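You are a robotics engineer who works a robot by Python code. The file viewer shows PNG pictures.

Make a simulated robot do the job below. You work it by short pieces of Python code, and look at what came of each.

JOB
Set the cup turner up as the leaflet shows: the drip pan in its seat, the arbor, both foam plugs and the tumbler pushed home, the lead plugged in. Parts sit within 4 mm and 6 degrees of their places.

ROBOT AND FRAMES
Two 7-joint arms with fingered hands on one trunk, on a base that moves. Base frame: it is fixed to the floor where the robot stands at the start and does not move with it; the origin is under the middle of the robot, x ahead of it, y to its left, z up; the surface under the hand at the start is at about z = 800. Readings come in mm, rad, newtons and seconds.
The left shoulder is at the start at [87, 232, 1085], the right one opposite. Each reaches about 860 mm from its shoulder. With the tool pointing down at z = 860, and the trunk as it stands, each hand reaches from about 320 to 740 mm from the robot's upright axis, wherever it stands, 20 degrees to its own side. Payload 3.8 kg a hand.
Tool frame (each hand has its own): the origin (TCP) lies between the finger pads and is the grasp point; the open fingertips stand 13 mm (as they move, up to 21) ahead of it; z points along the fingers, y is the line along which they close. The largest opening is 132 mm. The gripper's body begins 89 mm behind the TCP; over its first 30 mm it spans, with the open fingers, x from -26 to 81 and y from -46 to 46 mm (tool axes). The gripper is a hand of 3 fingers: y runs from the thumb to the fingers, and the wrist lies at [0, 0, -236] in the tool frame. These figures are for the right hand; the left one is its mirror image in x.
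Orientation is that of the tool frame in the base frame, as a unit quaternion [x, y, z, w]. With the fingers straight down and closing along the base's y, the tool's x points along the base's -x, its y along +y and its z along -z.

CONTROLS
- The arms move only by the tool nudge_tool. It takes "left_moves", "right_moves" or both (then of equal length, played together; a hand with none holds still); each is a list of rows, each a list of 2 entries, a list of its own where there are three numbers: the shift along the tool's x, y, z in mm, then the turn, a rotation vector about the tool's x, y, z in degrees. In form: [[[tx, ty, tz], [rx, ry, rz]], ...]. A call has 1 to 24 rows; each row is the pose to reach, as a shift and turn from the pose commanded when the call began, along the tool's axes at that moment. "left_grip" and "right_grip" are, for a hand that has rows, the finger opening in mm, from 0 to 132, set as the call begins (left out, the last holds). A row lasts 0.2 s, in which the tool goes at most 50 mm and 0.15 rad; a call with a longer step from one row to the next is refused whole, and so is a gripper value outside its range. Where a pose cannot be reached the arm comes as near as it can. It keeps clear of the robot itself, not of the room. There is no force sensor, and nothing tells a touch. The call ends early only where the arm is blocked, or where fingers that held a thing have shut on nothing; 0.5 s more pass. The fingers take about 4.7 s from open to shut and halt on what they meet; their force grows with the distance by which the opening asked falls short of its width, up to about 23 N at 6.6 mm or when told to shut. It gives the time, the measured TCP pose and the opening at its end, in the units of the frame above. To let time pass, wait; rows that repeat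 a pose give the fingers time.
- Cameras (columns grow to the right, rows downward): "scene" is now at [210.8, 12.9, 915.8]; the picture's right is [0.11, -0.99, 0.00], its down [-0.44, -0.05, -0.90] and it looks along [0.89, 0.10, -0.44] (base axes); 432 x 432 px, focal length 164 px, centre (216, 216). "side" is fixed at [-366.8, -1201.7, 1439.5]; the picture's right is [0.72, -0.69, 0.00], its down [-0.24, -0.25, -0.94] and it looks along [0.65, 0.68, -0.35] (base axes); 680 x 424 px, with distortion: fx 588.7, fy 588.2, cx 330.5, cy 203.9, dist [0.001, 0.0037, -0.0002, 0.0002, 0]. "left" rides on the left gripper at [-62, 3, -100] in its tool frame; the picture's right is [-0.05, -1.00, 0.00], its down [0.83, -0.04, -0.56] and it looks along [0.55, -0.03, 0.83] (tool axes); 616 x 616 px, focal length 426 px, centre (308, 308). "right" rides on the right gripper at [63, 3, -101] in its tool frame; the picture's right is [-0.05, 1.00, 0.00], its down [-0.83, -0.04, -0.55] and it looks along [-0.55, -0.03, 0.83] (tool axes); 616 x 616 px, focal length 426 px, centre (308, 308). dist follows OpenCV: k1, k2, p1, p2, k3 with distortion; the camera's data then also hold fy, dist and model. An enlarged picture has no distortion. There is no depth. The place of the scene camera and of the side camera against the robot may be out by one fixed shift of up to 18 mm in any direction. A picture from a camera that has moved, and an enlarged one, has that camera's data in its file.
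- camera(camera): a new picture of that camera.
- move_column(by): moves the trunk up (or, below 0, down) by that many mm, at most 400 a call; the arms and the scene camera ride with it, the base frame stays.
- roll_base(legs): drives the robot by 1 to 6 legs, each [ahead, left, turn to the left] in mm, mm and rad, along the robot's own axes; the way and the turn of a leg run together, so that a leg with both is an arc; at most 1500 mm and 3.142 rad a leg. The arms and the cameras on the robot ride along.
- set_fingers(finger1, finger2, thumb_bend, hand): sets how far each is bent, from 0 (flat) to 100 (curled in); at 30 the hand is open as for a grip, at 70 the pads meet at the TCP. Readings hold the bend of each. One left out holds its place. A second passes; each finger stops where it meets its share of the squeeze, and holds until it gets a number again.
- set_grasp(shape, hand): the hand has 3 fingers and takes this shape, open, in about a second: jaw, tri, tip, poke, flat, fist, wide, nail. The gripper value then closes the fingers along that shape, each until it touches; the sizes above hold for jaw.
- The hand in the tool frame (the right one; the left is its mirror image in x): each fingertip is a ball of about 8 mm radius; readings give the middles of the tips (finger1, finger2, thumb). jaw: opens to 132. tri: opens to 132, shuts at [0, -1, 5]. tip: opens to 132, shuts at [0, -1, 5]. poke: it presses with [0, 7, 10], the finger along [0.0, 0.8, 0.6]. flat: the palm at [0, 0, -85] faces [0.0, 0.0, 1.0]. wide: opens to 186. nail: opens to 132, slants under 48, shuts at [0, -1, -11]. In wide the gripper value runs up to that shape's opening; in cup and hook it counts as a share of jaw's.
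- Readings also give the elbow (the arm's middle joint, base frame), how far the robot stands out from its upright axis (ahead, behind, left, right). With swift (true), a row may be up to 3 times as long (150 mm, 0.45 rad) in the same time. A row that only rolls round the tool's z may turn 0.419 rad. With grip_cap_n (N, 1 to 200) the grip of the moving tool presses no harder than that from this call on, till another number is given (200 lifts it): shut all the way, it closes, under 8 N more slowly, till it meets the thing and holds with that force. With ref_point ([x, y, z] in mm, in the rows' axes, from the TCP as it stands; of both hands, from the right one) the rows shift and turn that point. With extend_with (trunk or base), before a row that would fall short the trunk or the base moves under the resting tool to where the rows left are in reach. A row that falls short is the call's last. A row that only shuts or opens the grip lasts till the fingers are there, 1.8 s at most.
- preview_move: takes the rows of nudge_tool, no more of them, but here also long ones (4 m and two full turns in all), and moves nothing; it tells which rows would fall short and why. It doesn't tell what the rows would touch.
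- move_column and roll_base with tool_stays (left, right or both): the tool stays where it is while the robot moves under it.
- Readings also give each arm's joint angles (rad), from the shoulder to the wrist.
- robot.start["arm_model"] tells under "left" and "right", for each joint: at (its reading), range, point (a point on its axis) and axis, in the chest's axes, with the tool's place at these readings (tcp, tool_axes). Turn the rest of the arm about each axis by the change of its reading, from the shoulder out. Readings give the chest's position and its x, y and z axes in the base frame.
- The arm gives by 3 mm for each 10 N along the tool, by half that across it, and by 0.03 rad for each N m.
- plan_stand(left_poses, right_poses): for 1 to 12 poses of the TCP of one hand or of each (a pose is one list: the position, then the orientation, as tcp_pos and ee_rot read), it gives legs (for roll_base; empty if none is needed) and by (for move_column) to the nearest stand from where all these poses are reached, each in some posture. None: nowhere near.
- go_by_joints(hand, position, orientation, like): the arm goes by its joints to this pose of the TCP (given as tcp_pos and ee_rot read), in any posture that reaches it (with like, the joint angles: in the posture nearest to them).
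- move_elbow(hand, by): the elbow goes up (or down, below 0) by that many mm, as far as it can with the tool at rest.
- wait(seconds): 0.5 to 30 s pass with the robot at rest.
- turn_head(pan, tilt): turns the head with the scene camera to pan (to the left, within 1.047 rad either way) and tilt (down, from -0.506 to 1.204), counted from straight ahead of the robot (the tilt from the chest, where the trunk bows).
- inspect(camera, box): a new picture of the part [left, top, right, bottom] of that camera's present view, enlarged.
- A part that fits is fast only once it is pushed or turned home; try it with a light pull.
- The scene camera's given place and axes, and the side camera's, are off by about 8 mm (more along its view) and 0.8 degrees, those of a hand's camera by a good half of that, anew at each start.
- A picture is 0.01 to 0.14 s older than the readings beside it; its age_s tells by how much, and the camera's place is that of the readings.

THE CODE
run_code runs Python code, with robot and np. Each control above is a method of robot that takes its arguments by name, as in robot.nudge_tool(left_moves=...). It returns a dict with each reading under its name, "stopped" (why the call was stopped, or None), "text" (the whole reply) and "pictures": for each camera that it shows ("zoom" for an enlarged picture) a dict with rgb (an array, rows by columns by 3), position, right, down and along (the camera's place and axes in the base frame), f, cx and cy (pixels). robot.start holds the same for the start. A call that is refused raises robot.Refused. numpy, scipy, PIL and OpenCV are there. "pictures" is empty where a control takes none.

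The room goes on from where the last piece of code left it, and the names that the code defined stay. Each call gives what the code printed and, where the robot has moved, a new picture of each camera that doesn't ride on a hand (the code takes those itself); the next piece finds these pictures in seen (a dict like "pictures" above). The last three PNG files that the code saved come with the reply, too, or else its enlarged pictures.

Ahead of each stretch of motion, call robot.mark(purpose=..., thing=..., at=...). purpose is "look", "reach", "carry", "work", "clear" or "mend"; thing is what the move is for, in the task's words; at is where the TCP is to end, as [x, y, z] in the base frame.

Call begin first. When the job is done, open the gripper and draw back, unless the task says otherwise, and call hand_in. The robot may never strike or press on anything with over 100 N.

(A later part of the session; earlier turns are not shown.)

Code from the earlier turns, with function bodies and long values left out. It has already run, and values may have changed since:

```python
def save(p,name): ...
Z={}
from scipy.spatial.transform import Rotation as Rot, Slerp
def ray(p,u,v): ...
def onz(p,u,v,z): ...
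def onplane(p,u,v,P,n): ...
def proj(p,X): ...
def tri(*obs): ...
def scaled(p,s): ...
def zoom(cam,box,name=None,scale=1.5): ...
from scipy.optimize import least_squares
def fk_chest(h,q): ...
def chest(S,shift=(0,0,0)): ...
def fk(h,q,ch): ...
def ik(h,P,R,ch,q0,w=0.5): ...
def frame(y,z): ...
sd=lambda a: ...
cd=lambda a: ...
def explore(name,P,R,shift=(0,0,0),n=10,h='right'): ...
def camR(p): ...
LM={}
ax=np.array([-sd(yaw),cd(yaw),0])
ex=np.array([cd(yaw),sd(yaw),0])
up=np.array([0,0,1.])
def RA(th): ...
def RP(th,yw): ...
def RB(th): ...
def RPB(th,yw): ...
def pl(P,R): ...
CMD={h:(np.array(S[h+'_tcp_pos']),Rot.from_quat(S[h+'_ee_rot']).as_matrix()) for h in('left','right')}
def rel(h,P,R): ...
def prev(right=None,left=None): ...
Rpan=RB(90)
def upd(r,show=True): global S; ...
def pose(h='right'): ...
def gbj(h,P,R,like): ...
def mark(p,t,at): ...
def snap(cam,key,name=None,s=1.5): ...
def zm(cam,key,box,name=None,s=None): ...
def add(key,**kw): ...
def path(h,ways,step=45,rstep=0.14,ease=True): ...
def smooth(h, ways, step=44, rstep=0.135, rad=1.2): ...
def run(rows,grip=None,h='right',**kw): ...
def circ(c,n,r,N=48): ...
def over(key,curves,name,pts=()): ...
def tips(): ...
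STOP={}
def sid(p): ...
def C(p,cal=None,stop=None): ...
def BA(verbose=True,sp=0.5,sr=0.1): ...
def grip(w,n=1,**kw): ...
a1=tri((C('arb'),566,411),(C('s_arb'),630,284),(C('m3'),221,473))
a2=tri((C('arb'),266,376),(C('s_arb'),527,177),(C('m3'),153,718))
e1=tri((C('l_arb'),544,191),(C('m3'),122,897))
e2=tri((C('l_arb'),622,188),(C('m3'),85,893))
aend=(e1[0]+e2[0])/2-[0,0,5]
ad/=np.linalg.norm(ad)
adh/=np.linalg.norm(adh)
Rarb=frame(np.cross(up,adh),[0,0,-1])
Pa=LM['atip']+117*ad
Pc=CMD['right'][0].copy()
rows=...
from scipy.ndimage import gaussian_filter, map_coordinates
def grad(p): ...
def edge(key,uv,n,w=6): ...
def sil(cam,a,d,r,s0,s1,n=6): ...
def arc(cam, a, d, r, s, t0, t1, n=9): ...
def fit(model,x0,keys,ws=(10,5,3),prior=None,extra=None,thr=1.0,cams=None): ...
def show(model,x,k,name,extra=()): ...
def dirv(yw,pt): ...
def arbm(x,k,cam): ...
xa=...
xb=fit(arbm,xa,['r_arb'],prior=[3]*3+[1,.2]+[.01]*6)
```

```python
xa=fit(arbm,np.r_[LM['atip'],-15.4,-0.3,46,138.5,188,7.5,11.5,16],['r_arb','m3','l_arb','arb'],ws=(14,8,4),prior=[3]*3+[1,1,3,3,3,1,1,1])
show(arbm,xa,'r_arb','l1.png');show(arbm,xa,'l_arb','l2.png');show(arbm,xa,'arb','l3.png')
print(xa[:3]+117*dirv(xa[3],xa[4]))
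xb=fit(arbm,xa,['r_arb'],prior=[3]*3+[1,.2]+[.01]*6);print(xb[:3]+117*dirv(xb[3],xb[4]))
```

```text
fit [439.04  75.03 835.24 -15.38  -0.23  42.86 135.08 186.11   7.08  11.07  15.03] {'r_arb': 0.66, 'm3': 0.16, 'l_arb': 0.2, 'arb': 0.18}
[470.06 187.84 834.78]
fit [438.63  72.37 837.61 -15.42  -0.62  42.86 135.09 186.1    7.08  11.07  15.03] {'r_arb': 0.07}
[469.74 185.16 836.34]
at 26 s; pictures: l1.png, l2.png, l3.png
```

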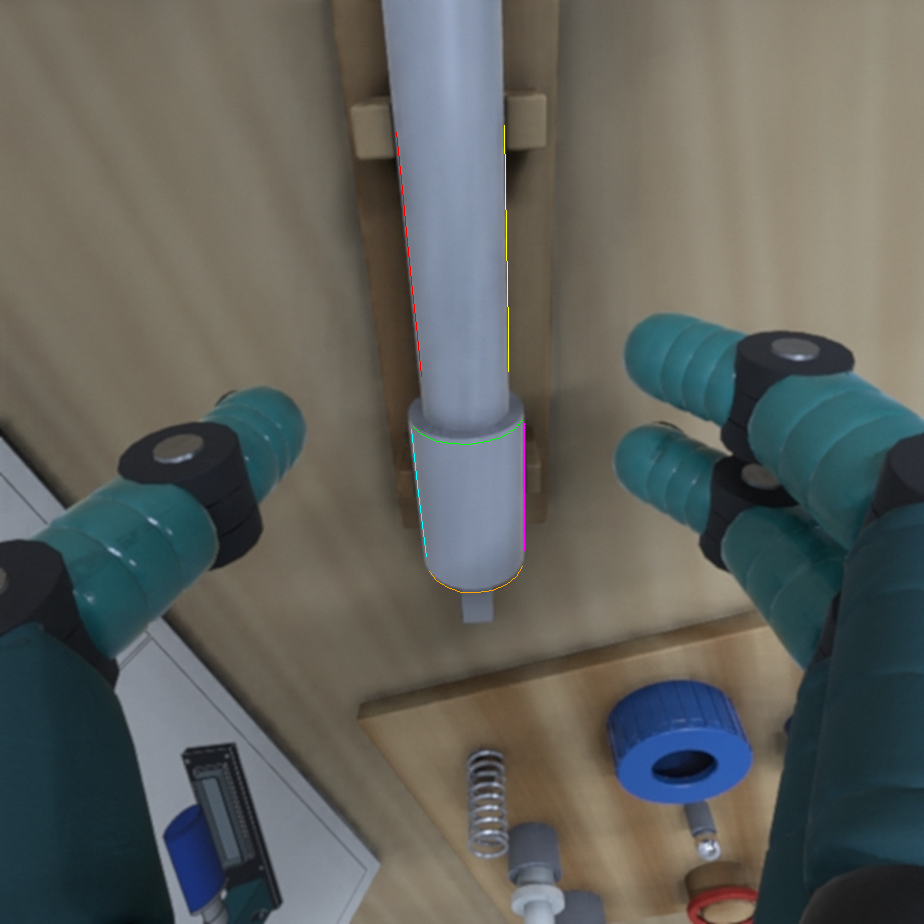

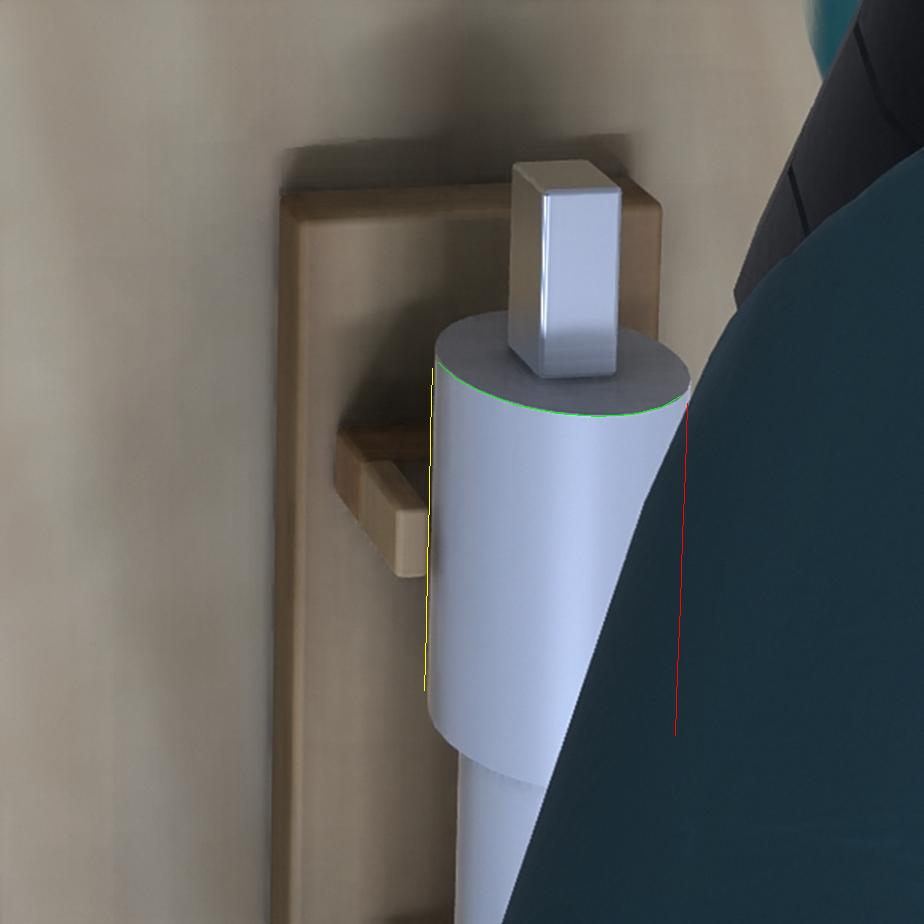

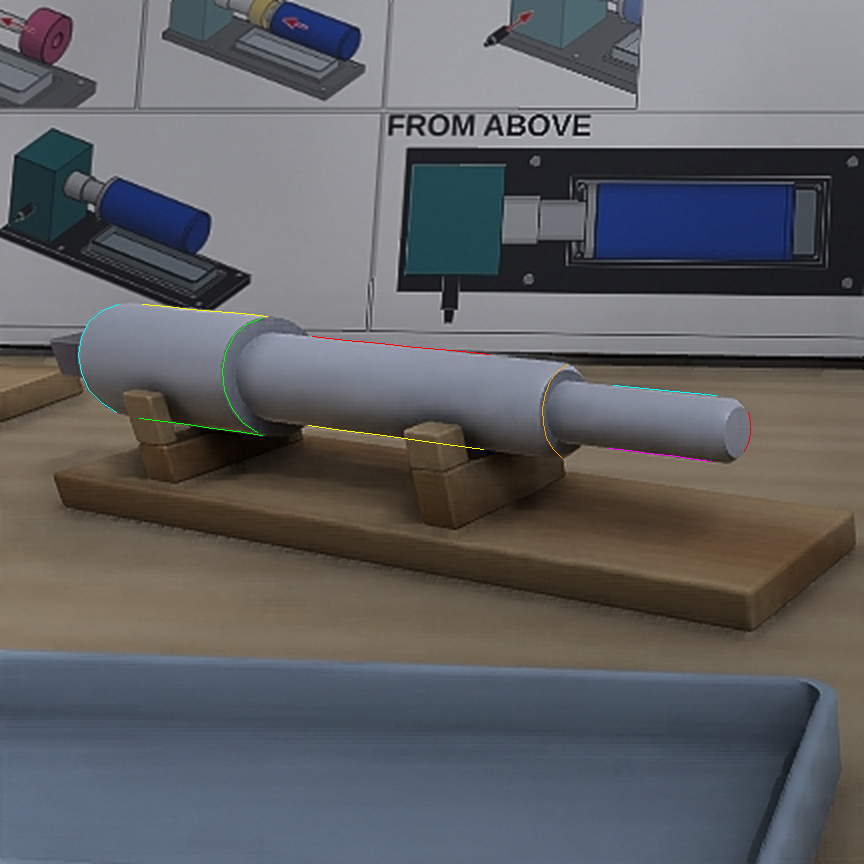

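```python
Pa=np.array([469.3,183.0,839.8])
mark('reach','arbor',Pa)
run(smooth('right',[(Pa,Rarb)],step=14,rad=0.7),grip=32)
snap('right','r_arb2'); zm('left','l_arb2',[400,380,540,520],'l2.png'); zm('side','s_arb2',[170,165,256,225],'l3.png')
xb=fit(arbm,xa,['r_arb2'],ws=(14,8,4),prior=[3]*3+[1,.2]+[.01]*6)
P,R=pose(); print('axis in tool',(xb[:3]+112*dirv(xb[3],xb[4])-P)@R,dirv(xb[3],xb[4])@R*57.3,(xa[:3]+112*dirv(xa[3],xa[4])-P)@R)
show(arbm,xb,'r_arb2','l1.png')
```

```text
t 27.4 stopped None R [471.4, 184.5, 839.3] w 30.0 q [2.201, 0.138, -1.456, 1.054, -1.412, 1.468, 1.641] elb [384.6, -101.2, 1103.7] chest [42.8, -0.8, 1068.4] base [3.5, -5.1, 0.005]
  err [ 2.1  1.5 -0.5] [0.   0.   0.03] tips [[12.1, 24.3, 5.8], [-11.3, 24.6, 6.5], [0.3, -24.6, 4.1]]
fit [439.01  73.32 836.16 -15.43  -0.47  42.86 135.09 186.11   7.08  11.07  15.03] {'r_arb2': 0.06}
axis in tool [3.79 1.65 4.06] [-57.3   -0.06   0.47] [2.13 2.17 4.5 ]
at 27 s; pictures: scene, side, l2.png, l3.png, l1.png
```

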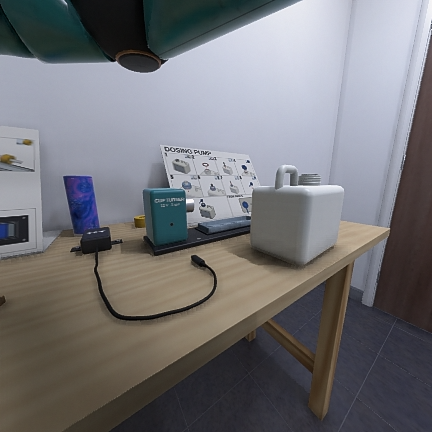

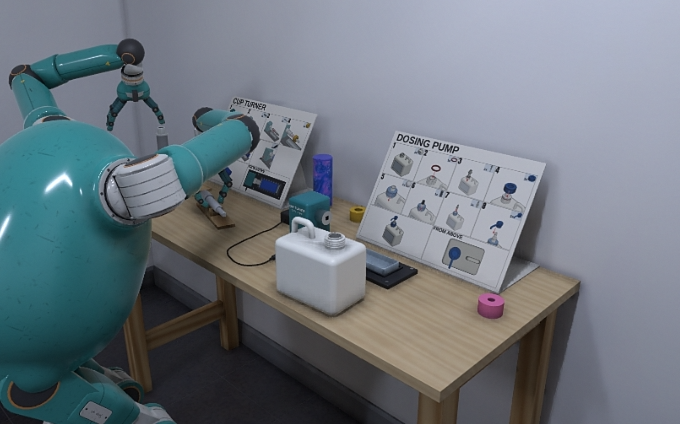

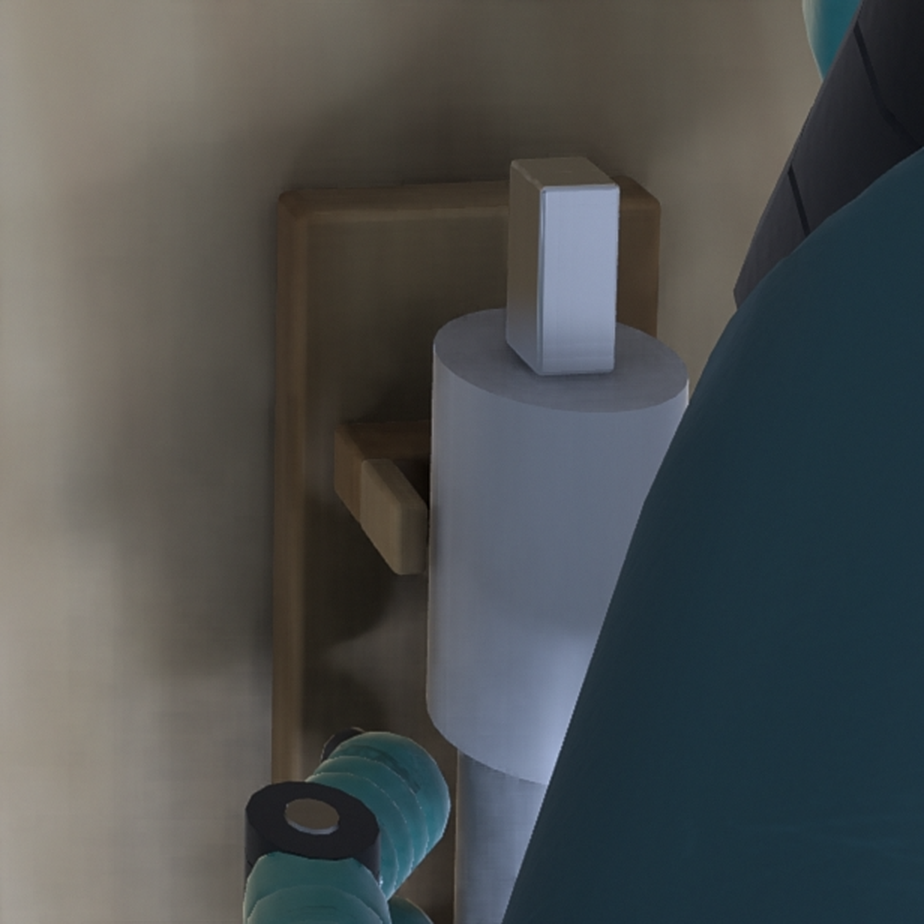

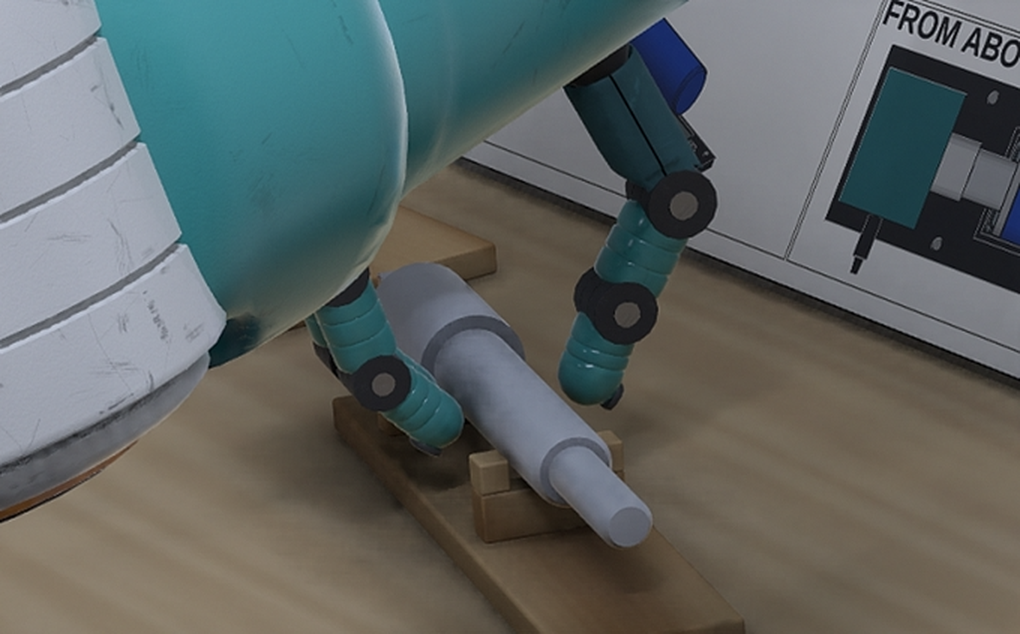

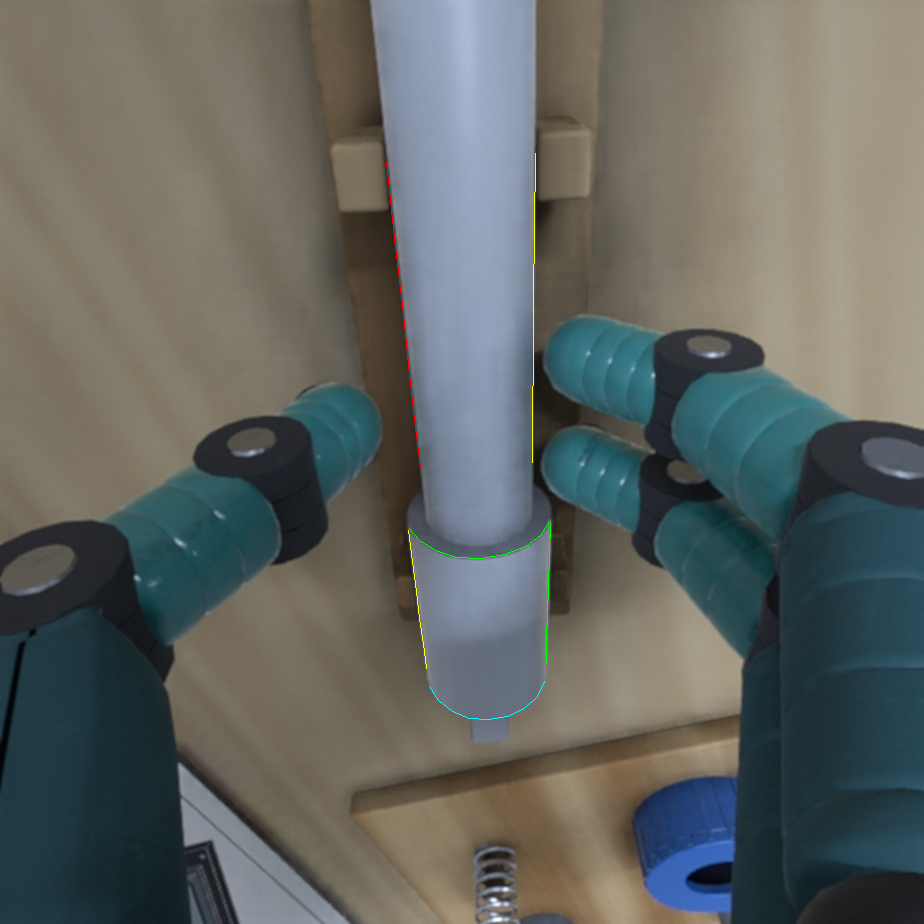

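```python
Pa2=Pa+Rarb@np.array([1.5,2.4,-0.4])
run([(Pa2,Rarb)])
grip(0,grip_cap_n=200)
snap('right','r_arb3'); zm('left','l_arb3',[400,380,540,520],'l2.png'); zm('right','r_arb3z',[270,420,380,530],'l3.png')
xb=fit(arbm,xb,['r_arb3'],ws=(14,8,4),prior=[3]*3+[1,1]+[.01]*6)
P,R=pose(); print('axis in tool',(xb[:3]+112*dirv(xb[3],xb[4])-P)@R,dirv(xb[3],xb[4])@R*57.3)
show(arbm,xb,'r_arb3','l1.png')
```

```text
t 27.9 stopped None R [468.0, 182.9, 841.0] w 31.0 q [2.203, 0.147, -1.454, 1.079, -1.412, 1.466, 1.656] elb [385.0, -100.3, 1105.4] chest [42.8, -0.8, 1068.4] base [3.5, -5.1, 0.005]
  err [1.41 0.71 0.8 ] [0.   0.   0.03] tips [[11.9, 23.6, 4.6], [-11.3, 24.0, 4.6], [0.3, -24.6, 4.1]]
t 29.1 stopped None R [468.0, 182.9, 840.7] w 17.4 q [2.201, 0.147, -1.454, 1.077, -1.412, 1.466, 1.655] elb [385.0, -100.3, 1105.4] chest [42.9, -0.8, 1068.4] base [3.5, -5.1, 0.005]
  err [1.41 0.71 0.5 ] [0.   0.   0.03] tips [[11.7, 17.0, 5.3], [-12.1, 17.7, 4.9], [0.2, -16.3, 4.8]]
fit [438.69  73.5  838.48 -15.47  -0.68  42.86 135.09 186.1    7.08  11.07  15.03] {'r_arb3': 0.08}
axis in tool [ 1.26 -0.94  3.55] [-57.3   -0.11   0.68]
at 29 s; pictures: scene, side, l2.png, l3.png, l1.png
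```

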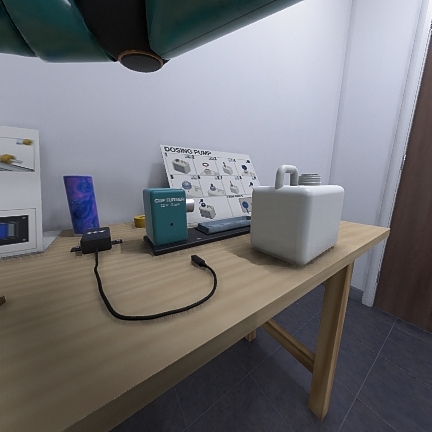

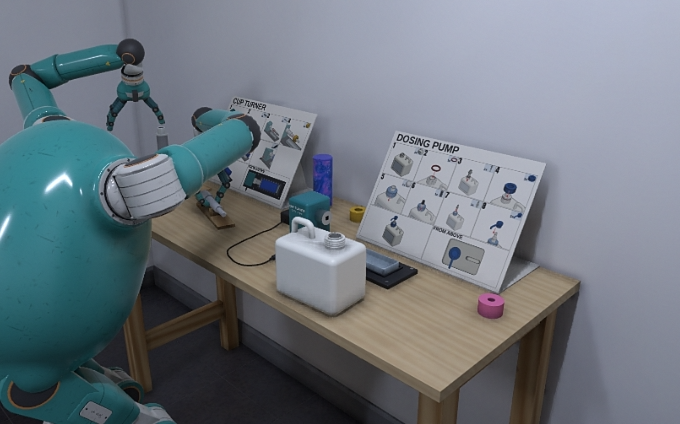

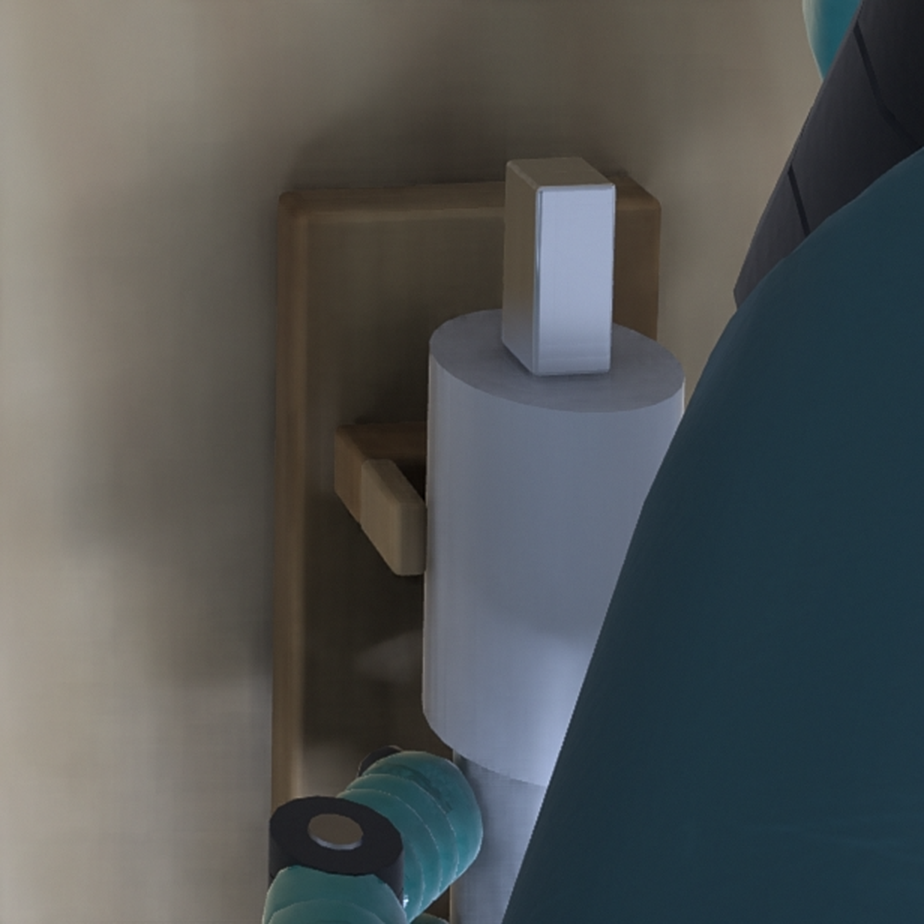

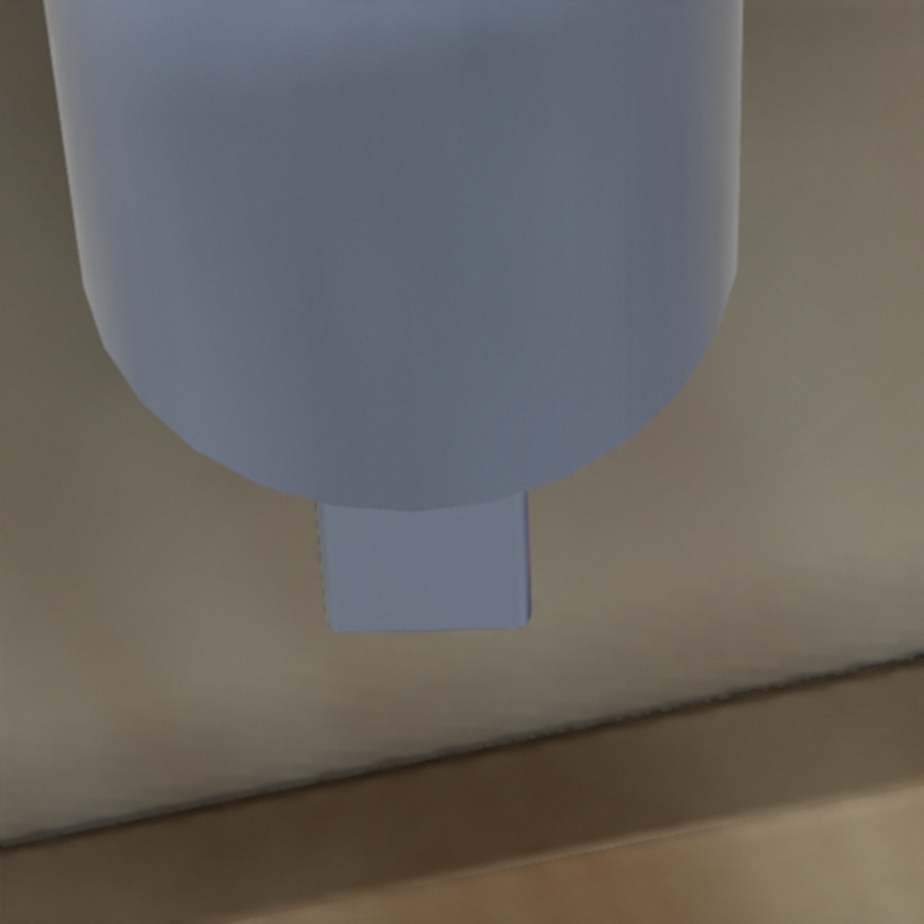

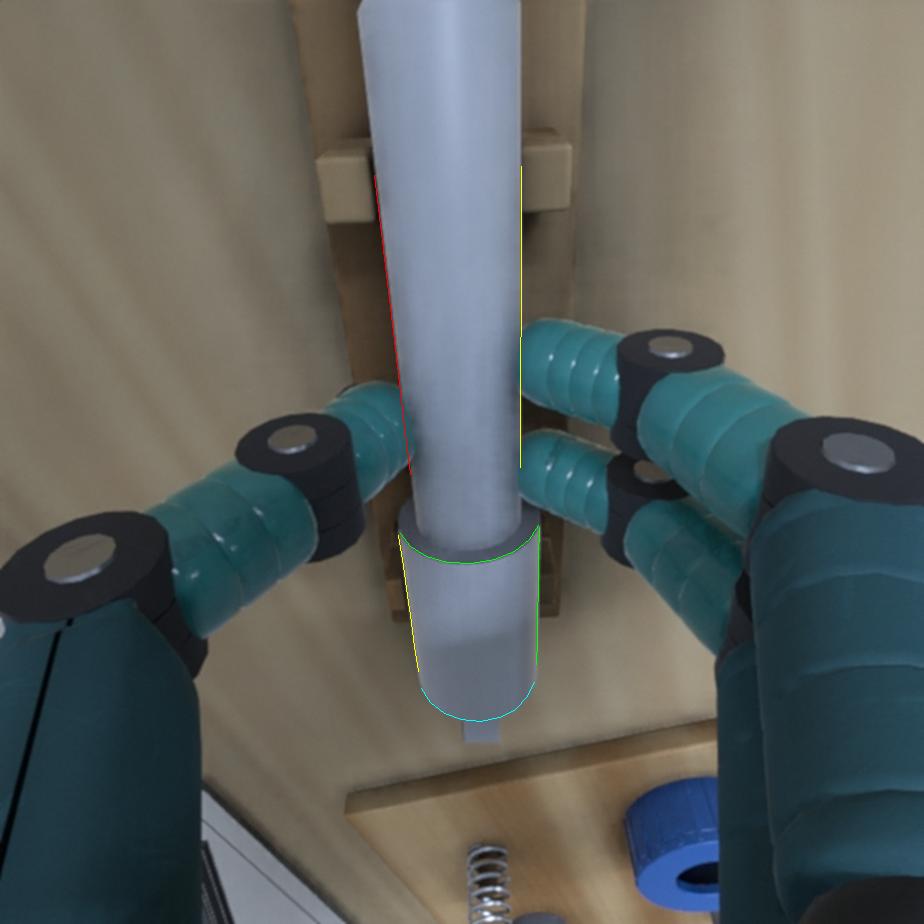

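```python
sk=np.mean([LM['sq%d'%i] for i in(1,2,3,4)],0); print(sk)
Ppre=sk-113*ax+5.5*up-0.9*ex
rows=smooth('right',[(Pa2+[0,0,75],Rarb),([520,0,975],Rpan),([Ppre[0],Ppre[1]-22,975],Rpan),(Ppre-12*ax+20*up,Rpan),(Ppre,Rpan)],rad=1.0); print(len(rows)); prev(rows)
mark('carry','arbor',Ppre)
run(rows)
snap('right','a1'); zm('right','a1z',[265,440,385,560],'l1.png'); zm('scene','a1c',[180,190,212,222],'l2.png'); zm('scene','a1cc',[175,165,260,250]); zm('side','a1s',[310,200,410,262],'l3.png')
```

```text
[ 545.77 -224.83  885.5 ]
19
every row is in reach
right fingertips at the last pose, as now bent (base frame): [[531.0, -350.0, 886.0], [531.0, -326.0, 886.0], [564.0, -337.0, 887.0]]
t 33.4 stopped None R [548.4, -339.5, 890.8] w 16.8 q [1.932, 1.436, -1.368, 1.602, -1.386, 1.532, 0.581] elb [288.9, -485.4, 1134.5] chest [42.7, -0.8, 1068.7] base [3.5, -5.1, 0.005]
  err [ 0.48 -1.69 -0.2 ] [ 0.08 -0.08 -0.25] tips [[11.7, 17.0, 5.3], [-12.1, 17.7, 4.9], [0.2, -16.3, 4.8]]
at 33 s; pictures: scene, side, l1.png, l2.png, l3.png
```

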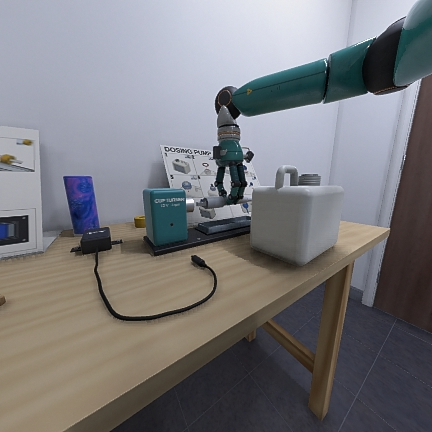

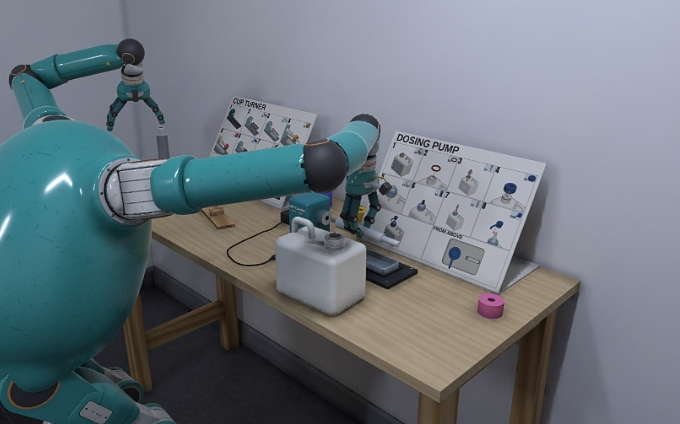

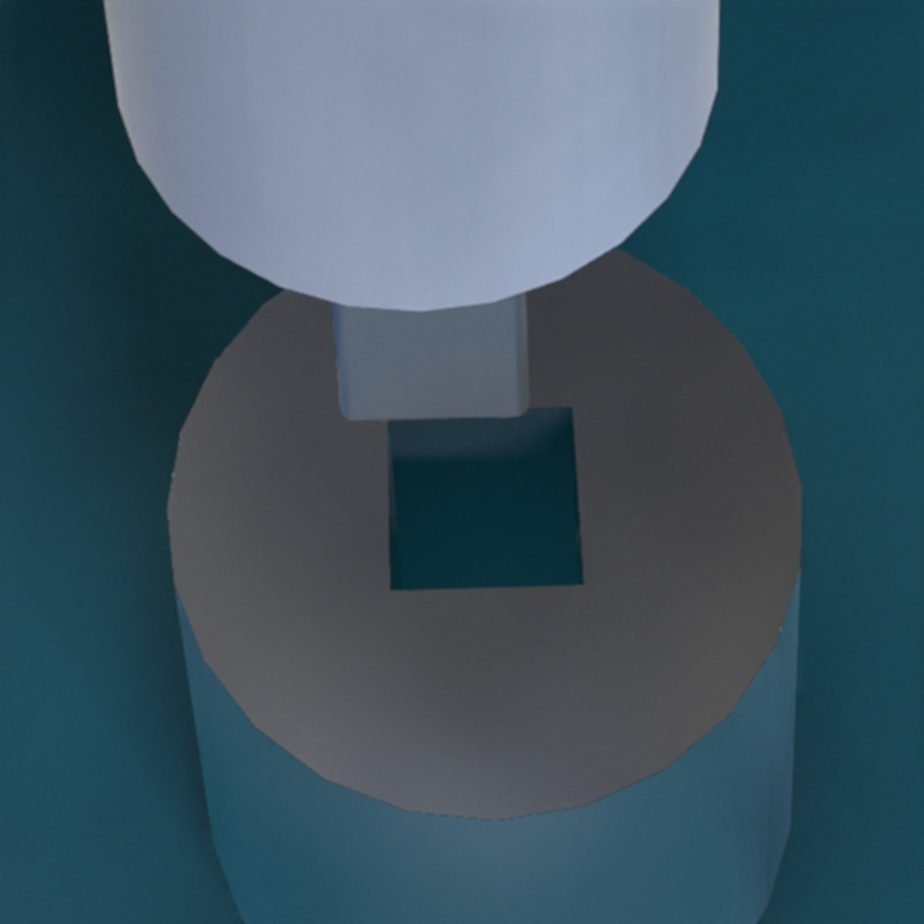

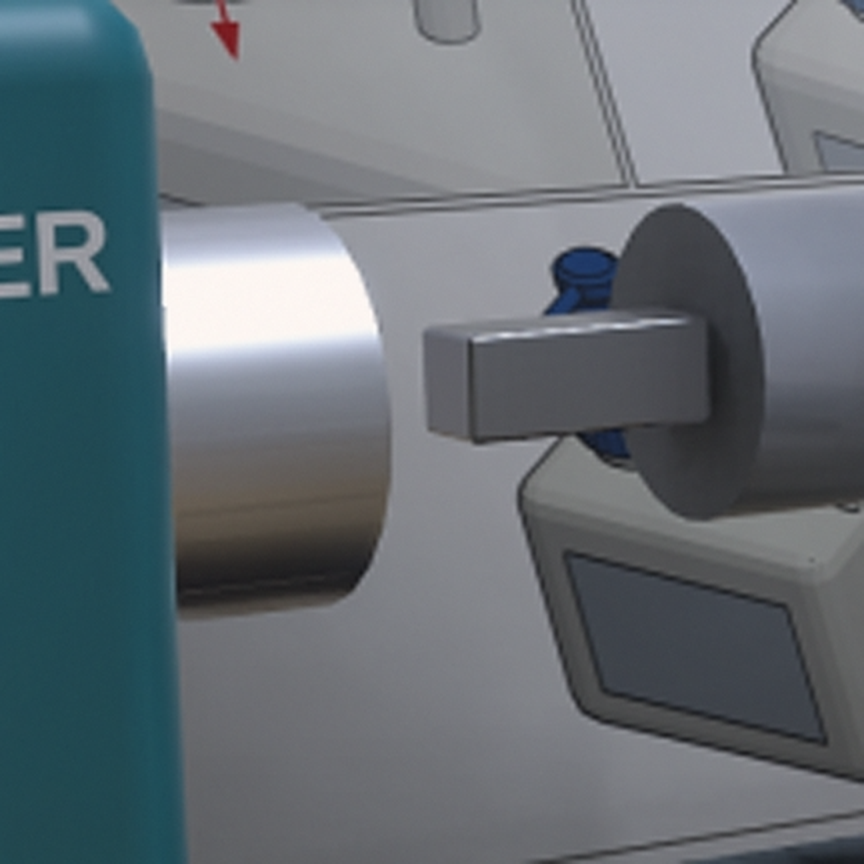

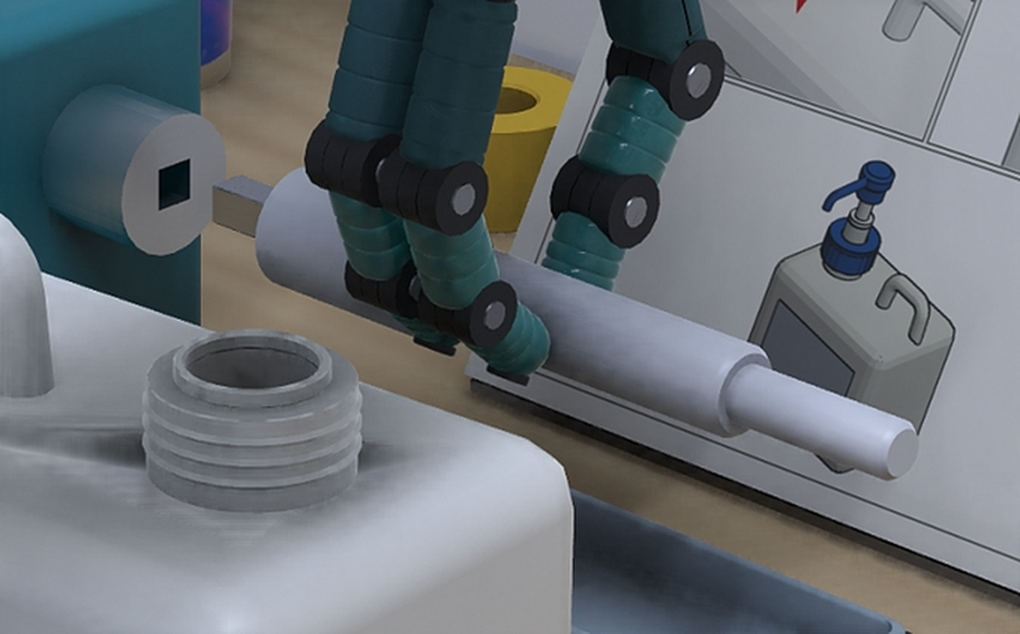

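```python
def seg(a,b,n=4,m=0.2): return np.array(a)+np.linspace(m,1-m,n)[:,None]*(np.array(b)-np.array(a))
def coupm(x,k,cam):
    c=x[:3]; r=x[3]; h=x[4]; cm=Z[k]['cam']; o=[]
    if cm=='scene': o+=arc(cam,c,ax,r,0,-75,75,11)+sil(cam,c,ax,r,1.5,11,4)
    else:
        o+=arc(cam,c,ax,r,0,-110,110,15)
        if SQV:
            q=[c+h*(a*ex+b*up) for a,b in[(1,-1),(1,1),(-1,1),(-1,-1)]]
            o+=[seg(q[i],q[i+1]) for i in range(3)]
    return o
SQV=True
xc=fit(coupm,np.r_[sk,17.9,5.35],['k1'],ws=(12,6,3),prior=[.5,.01,.5,1,1])
xc2=fit(coupm,np.r_[sk,17.9,5.35],['a1z'],ws=(25,10,3),prior=[.5,.01,.5,1,1])
xc3=fit(coupm,np.r_[sk,17.9,5.35],['a1c'],ws=(20,10,4),prior=[.01,1,1,1,1])
xc4=fit(coupm,np.r_[sk,17.9,5.35],['a1s'],ws=(8,5,3),prior=[.5,.01,.5,1,1])
XC=np.r_[sk,xc[3:]]
def reg(k,model=None,x=None,ws=(22,10,4)):
    model=model or coupm; x=XC if x is None else x
    s=sid(Z[k]); STOP[s]=np.zeros(6) if s not in STOP else STOP[s]
    p=C(k); v=sk-p['position']; v/=np.linalg.norm(v); a=np.cross(v,up); a/=np.linalg.norm(a); B=np.stack([a,np.cross(v,a),v])
    d=fit(lambda t,kk,cam:[c+t@B for c in model(x,kk,cam)],np.zeros(3),[k],ws=ws,prior=[3,3,.2])
    STOP[s]=STOP[s]-np.r_[d@B,0,0,0]
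for k in['a1z','a1c']: reg(k)
reg('a1s',ws=(8,4))
TB=np.stack([ex,ax,up])
def tf(X): return TB@(np.array(X)-sk)
X,e=tri((C('a1z'),529,417),(C('a1c'),469,334));print('near top',tf(X),e)
X,e=tri((C('a1z'),340,421),(C('a1c'),421,327));print('far top',tf(X),e)
X,e=tri((C('a1z'),340,421),(C('a1c'),421,327),(C('a1s'),240,174));print('far top',tf(X),e)
print('near bottom',tf(onplane(C('a1c'),473,444,sk-2.6*ex,ex)))
def arbm2(x,k,cam):
    d=dirv(x[3],x[4]); a=x[:3]-211*d; L1,L2,L3,r1,r2,r3=43,135,186,7.05,11.05,15.03; cm=Z[k]['cam']
    if cm=='right': return sil(cam,a,d,r2,L1+15,L1+50)+arc(cam,a,d,r3,L2,-70,70)+sil(cam,a,d,r3,L2+3,L3-3)+arc(cam,a,d,r3,L3,-70,70)
    if cm=='side': return sil(cam,a,d,r1,6,L1-8)+arc(cam,a,d,r2,L1,-70,70)+sil(cam,a,d,r2,L1+5,L1+40)+arc(cam,a,d,r3,L3,-70,70)
    return sil(cam,a,d,r3,L2+8,L3-3)+arc(cam,a,d,r3,L3,-70,70)
xr=fit(arbm2,np.r_[sk-16*ax+2.3*ex+up*.5,1.3,0],['a1','a1cc','a1s'],prior=[3,3,3,2,2]); print(tf(xr[:3]),xr[3:])
show(arbm2,xr,'a1','l1.png');show(arbm2,xr,'a1cc','l2.png',coupm(XC,'a1cc',C('a1cc')['position']));show(arbm2,xr,'a1s','l3.png',coupm(XC,'a1s',C('a1s')['position']))
print([np.degrees(np.arctan2(-(LM[a]-LM[b])[0],(LM[a]-LM[b])[1])) for a,b in[('screw1','screw2'),('seatC','seatD')]], tf((LM['screw2']+LM['screw3'])/2))
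```

```text
fit [ 545.79 -224.83  885.51   17.98    5.36] {'k1': 0.02}
fit [ 546.7  -224.83  884.75   18.06    5.4 ] {'a1z': 0.01}
fit [ 545.77 -225.49  885.11   17.91    5.35] {'a1c': 0.05}
fit [ 545.86 -224.83  885.09   17.93    5.32] {'a1s': 0.01}
fit [ 0.93  0.61 -0.06] {'a1z': 0.04}
fit [0.56 0.35 0.03] {'a1c': 0.05}
fit [0.09 0.37 0.01] {'a1s': 0.02}
near top [ -2.67 -15.61   5.28] [0.3, 0.3]
far top [  7.34 -15.69   5.03] [0.1, 0.1]
far top [  7.22 -15.53   5.07] [0.2, 0.1, 0.2]
near bottom [ -2.6  -15.55  -4.51]
fit [ 548.66 -240.19  885.57    1.04   -0.59] {'a1': 0.12, 'a1cc': 0.16, 'a1s': 0.05}
[  2.47 -15.43   0.07] [ 1.04 -0.59]
[np.float64(1.6300522859184512), np.float64(1.6424807557284753)] [   0.1  -233.5   -71.48]
at 33 s; pictures: l1.png, l2.png, l3.png
```

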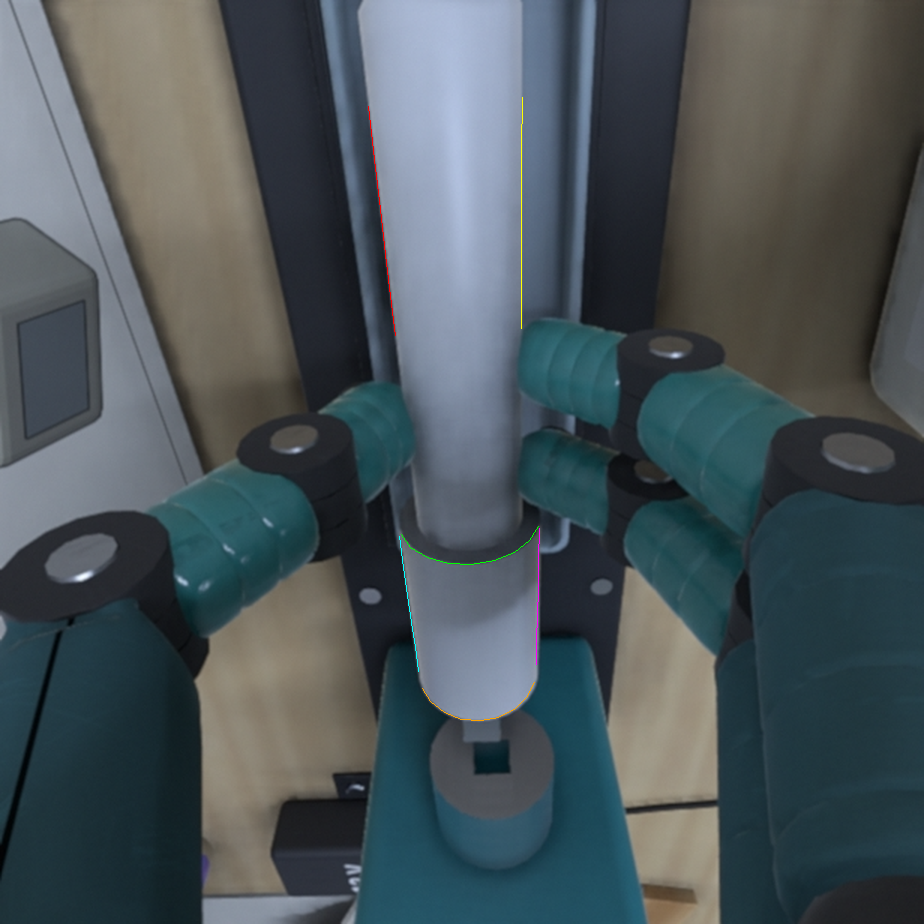

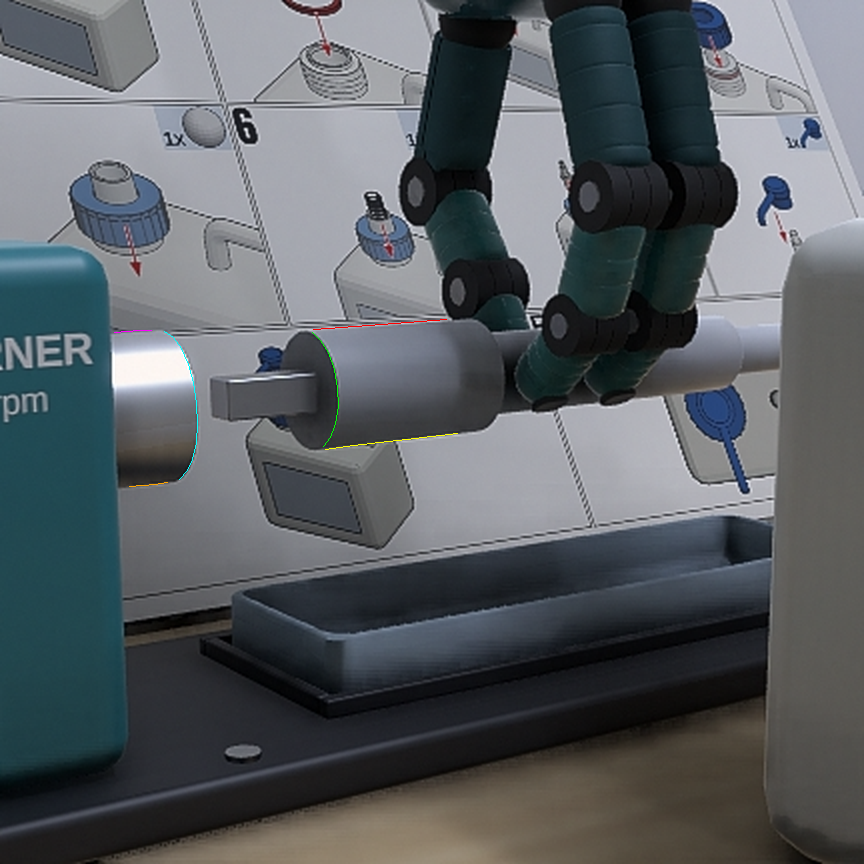

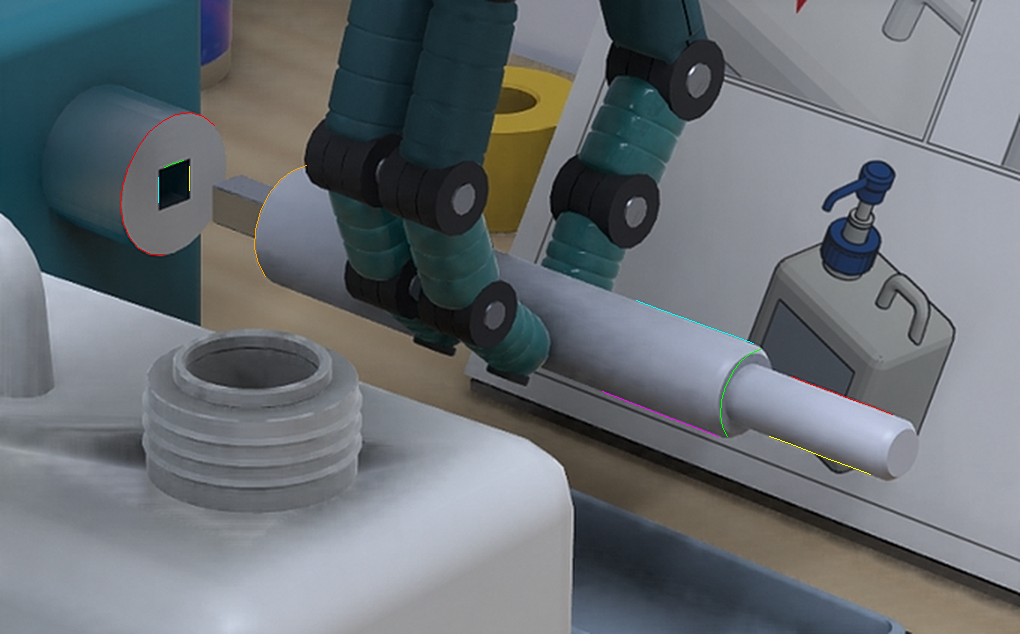

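```python
def corr(pivot,shift,rot):
    P,R=CMD['right']; Q=Rot.from_rotvec(TB.T@np.array(rot,float),degrees=True).as_matrix()
    return pivot+Q@(P-pivot)+TB.T@np.array(shift,float),Q@R
g=corr(xr[:3],[-2.35,12.0,-0.15],[0.55,-0.8,0.55])
mark('carry','arbor',g[0])
run(smooth('right',[g],step=6,rad=0.6))
def arblook(n,x0):
    snap('right',n); zm('right',n+'z',[265,440,385,560],'l1.png'); zm('scene',n+'c',[180,190,212,222],'l2.png'); zm('scene',n+'cc',[175,165,260,250]); zm('side',n+'s',[310,200,410,262],'l3.png')
    reg(n+'z');reg(n+'c');reg(n+'s',ws=(8,4))
    x=fit(arbm2,x0,[n,n+'cc',n+'s'],ws=(14,8,4,3),prior=[3,3,3,2,2]); print('end',tf(x[:3]),x[3:]); return x
def coupm(x,k,cam):
    c=x[:3]; r=x[3]; cm=Z[k]['cam']
    if cm=='scene': return arc(cam,c,ax,r,0,-75,75,11)+sil(cam,c,ax,r,1.5,11,4)
    return arc(cam,c,ax,r,0,-85,85,15)+sil(cam,c,ax,r,3,20,4)
xr=arblook('a2',np.r_[sk-3*ax,1.6,0])
```

```text
t 34.6 stopped None R [546.7, -326.4, 890.3] w 16.8 q [1.927, 1.435, -1.36, 1.641, -1.391, 1.513, 0.606] elb [288.2, -485.4, 1132.8] chest [42.6, -0.9, 1068.7] base [3.5, -5.1, 0.005]
  err [ 0.58 -0.47  0.43] [ 0.09 -0.18  0.17] tips [[11.7, 17.0, 5.3], [-12.1, 17.7, 4.9], [0.2, -16.3, 4.8]]
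fit [ 0.65  0.92 -0.07] {'a2z': 0.05}
fit [0.7  0.36 0.02] {'a2c': 0.06}
fit [ 0.03 -0.05  0.  ] {'a2s': 0.05}
fit [ 544.54 -227.72  885.35    1.9    -0.07] {'a2': 0.14, 'a2cc': 0.12, 'a2s': 0.07}
end [-1.31 -2.86 -0.15] [ 1.9  -0.07]
at 35 s; pictures: scene, side, l1.png, l2.png, l3.png
```

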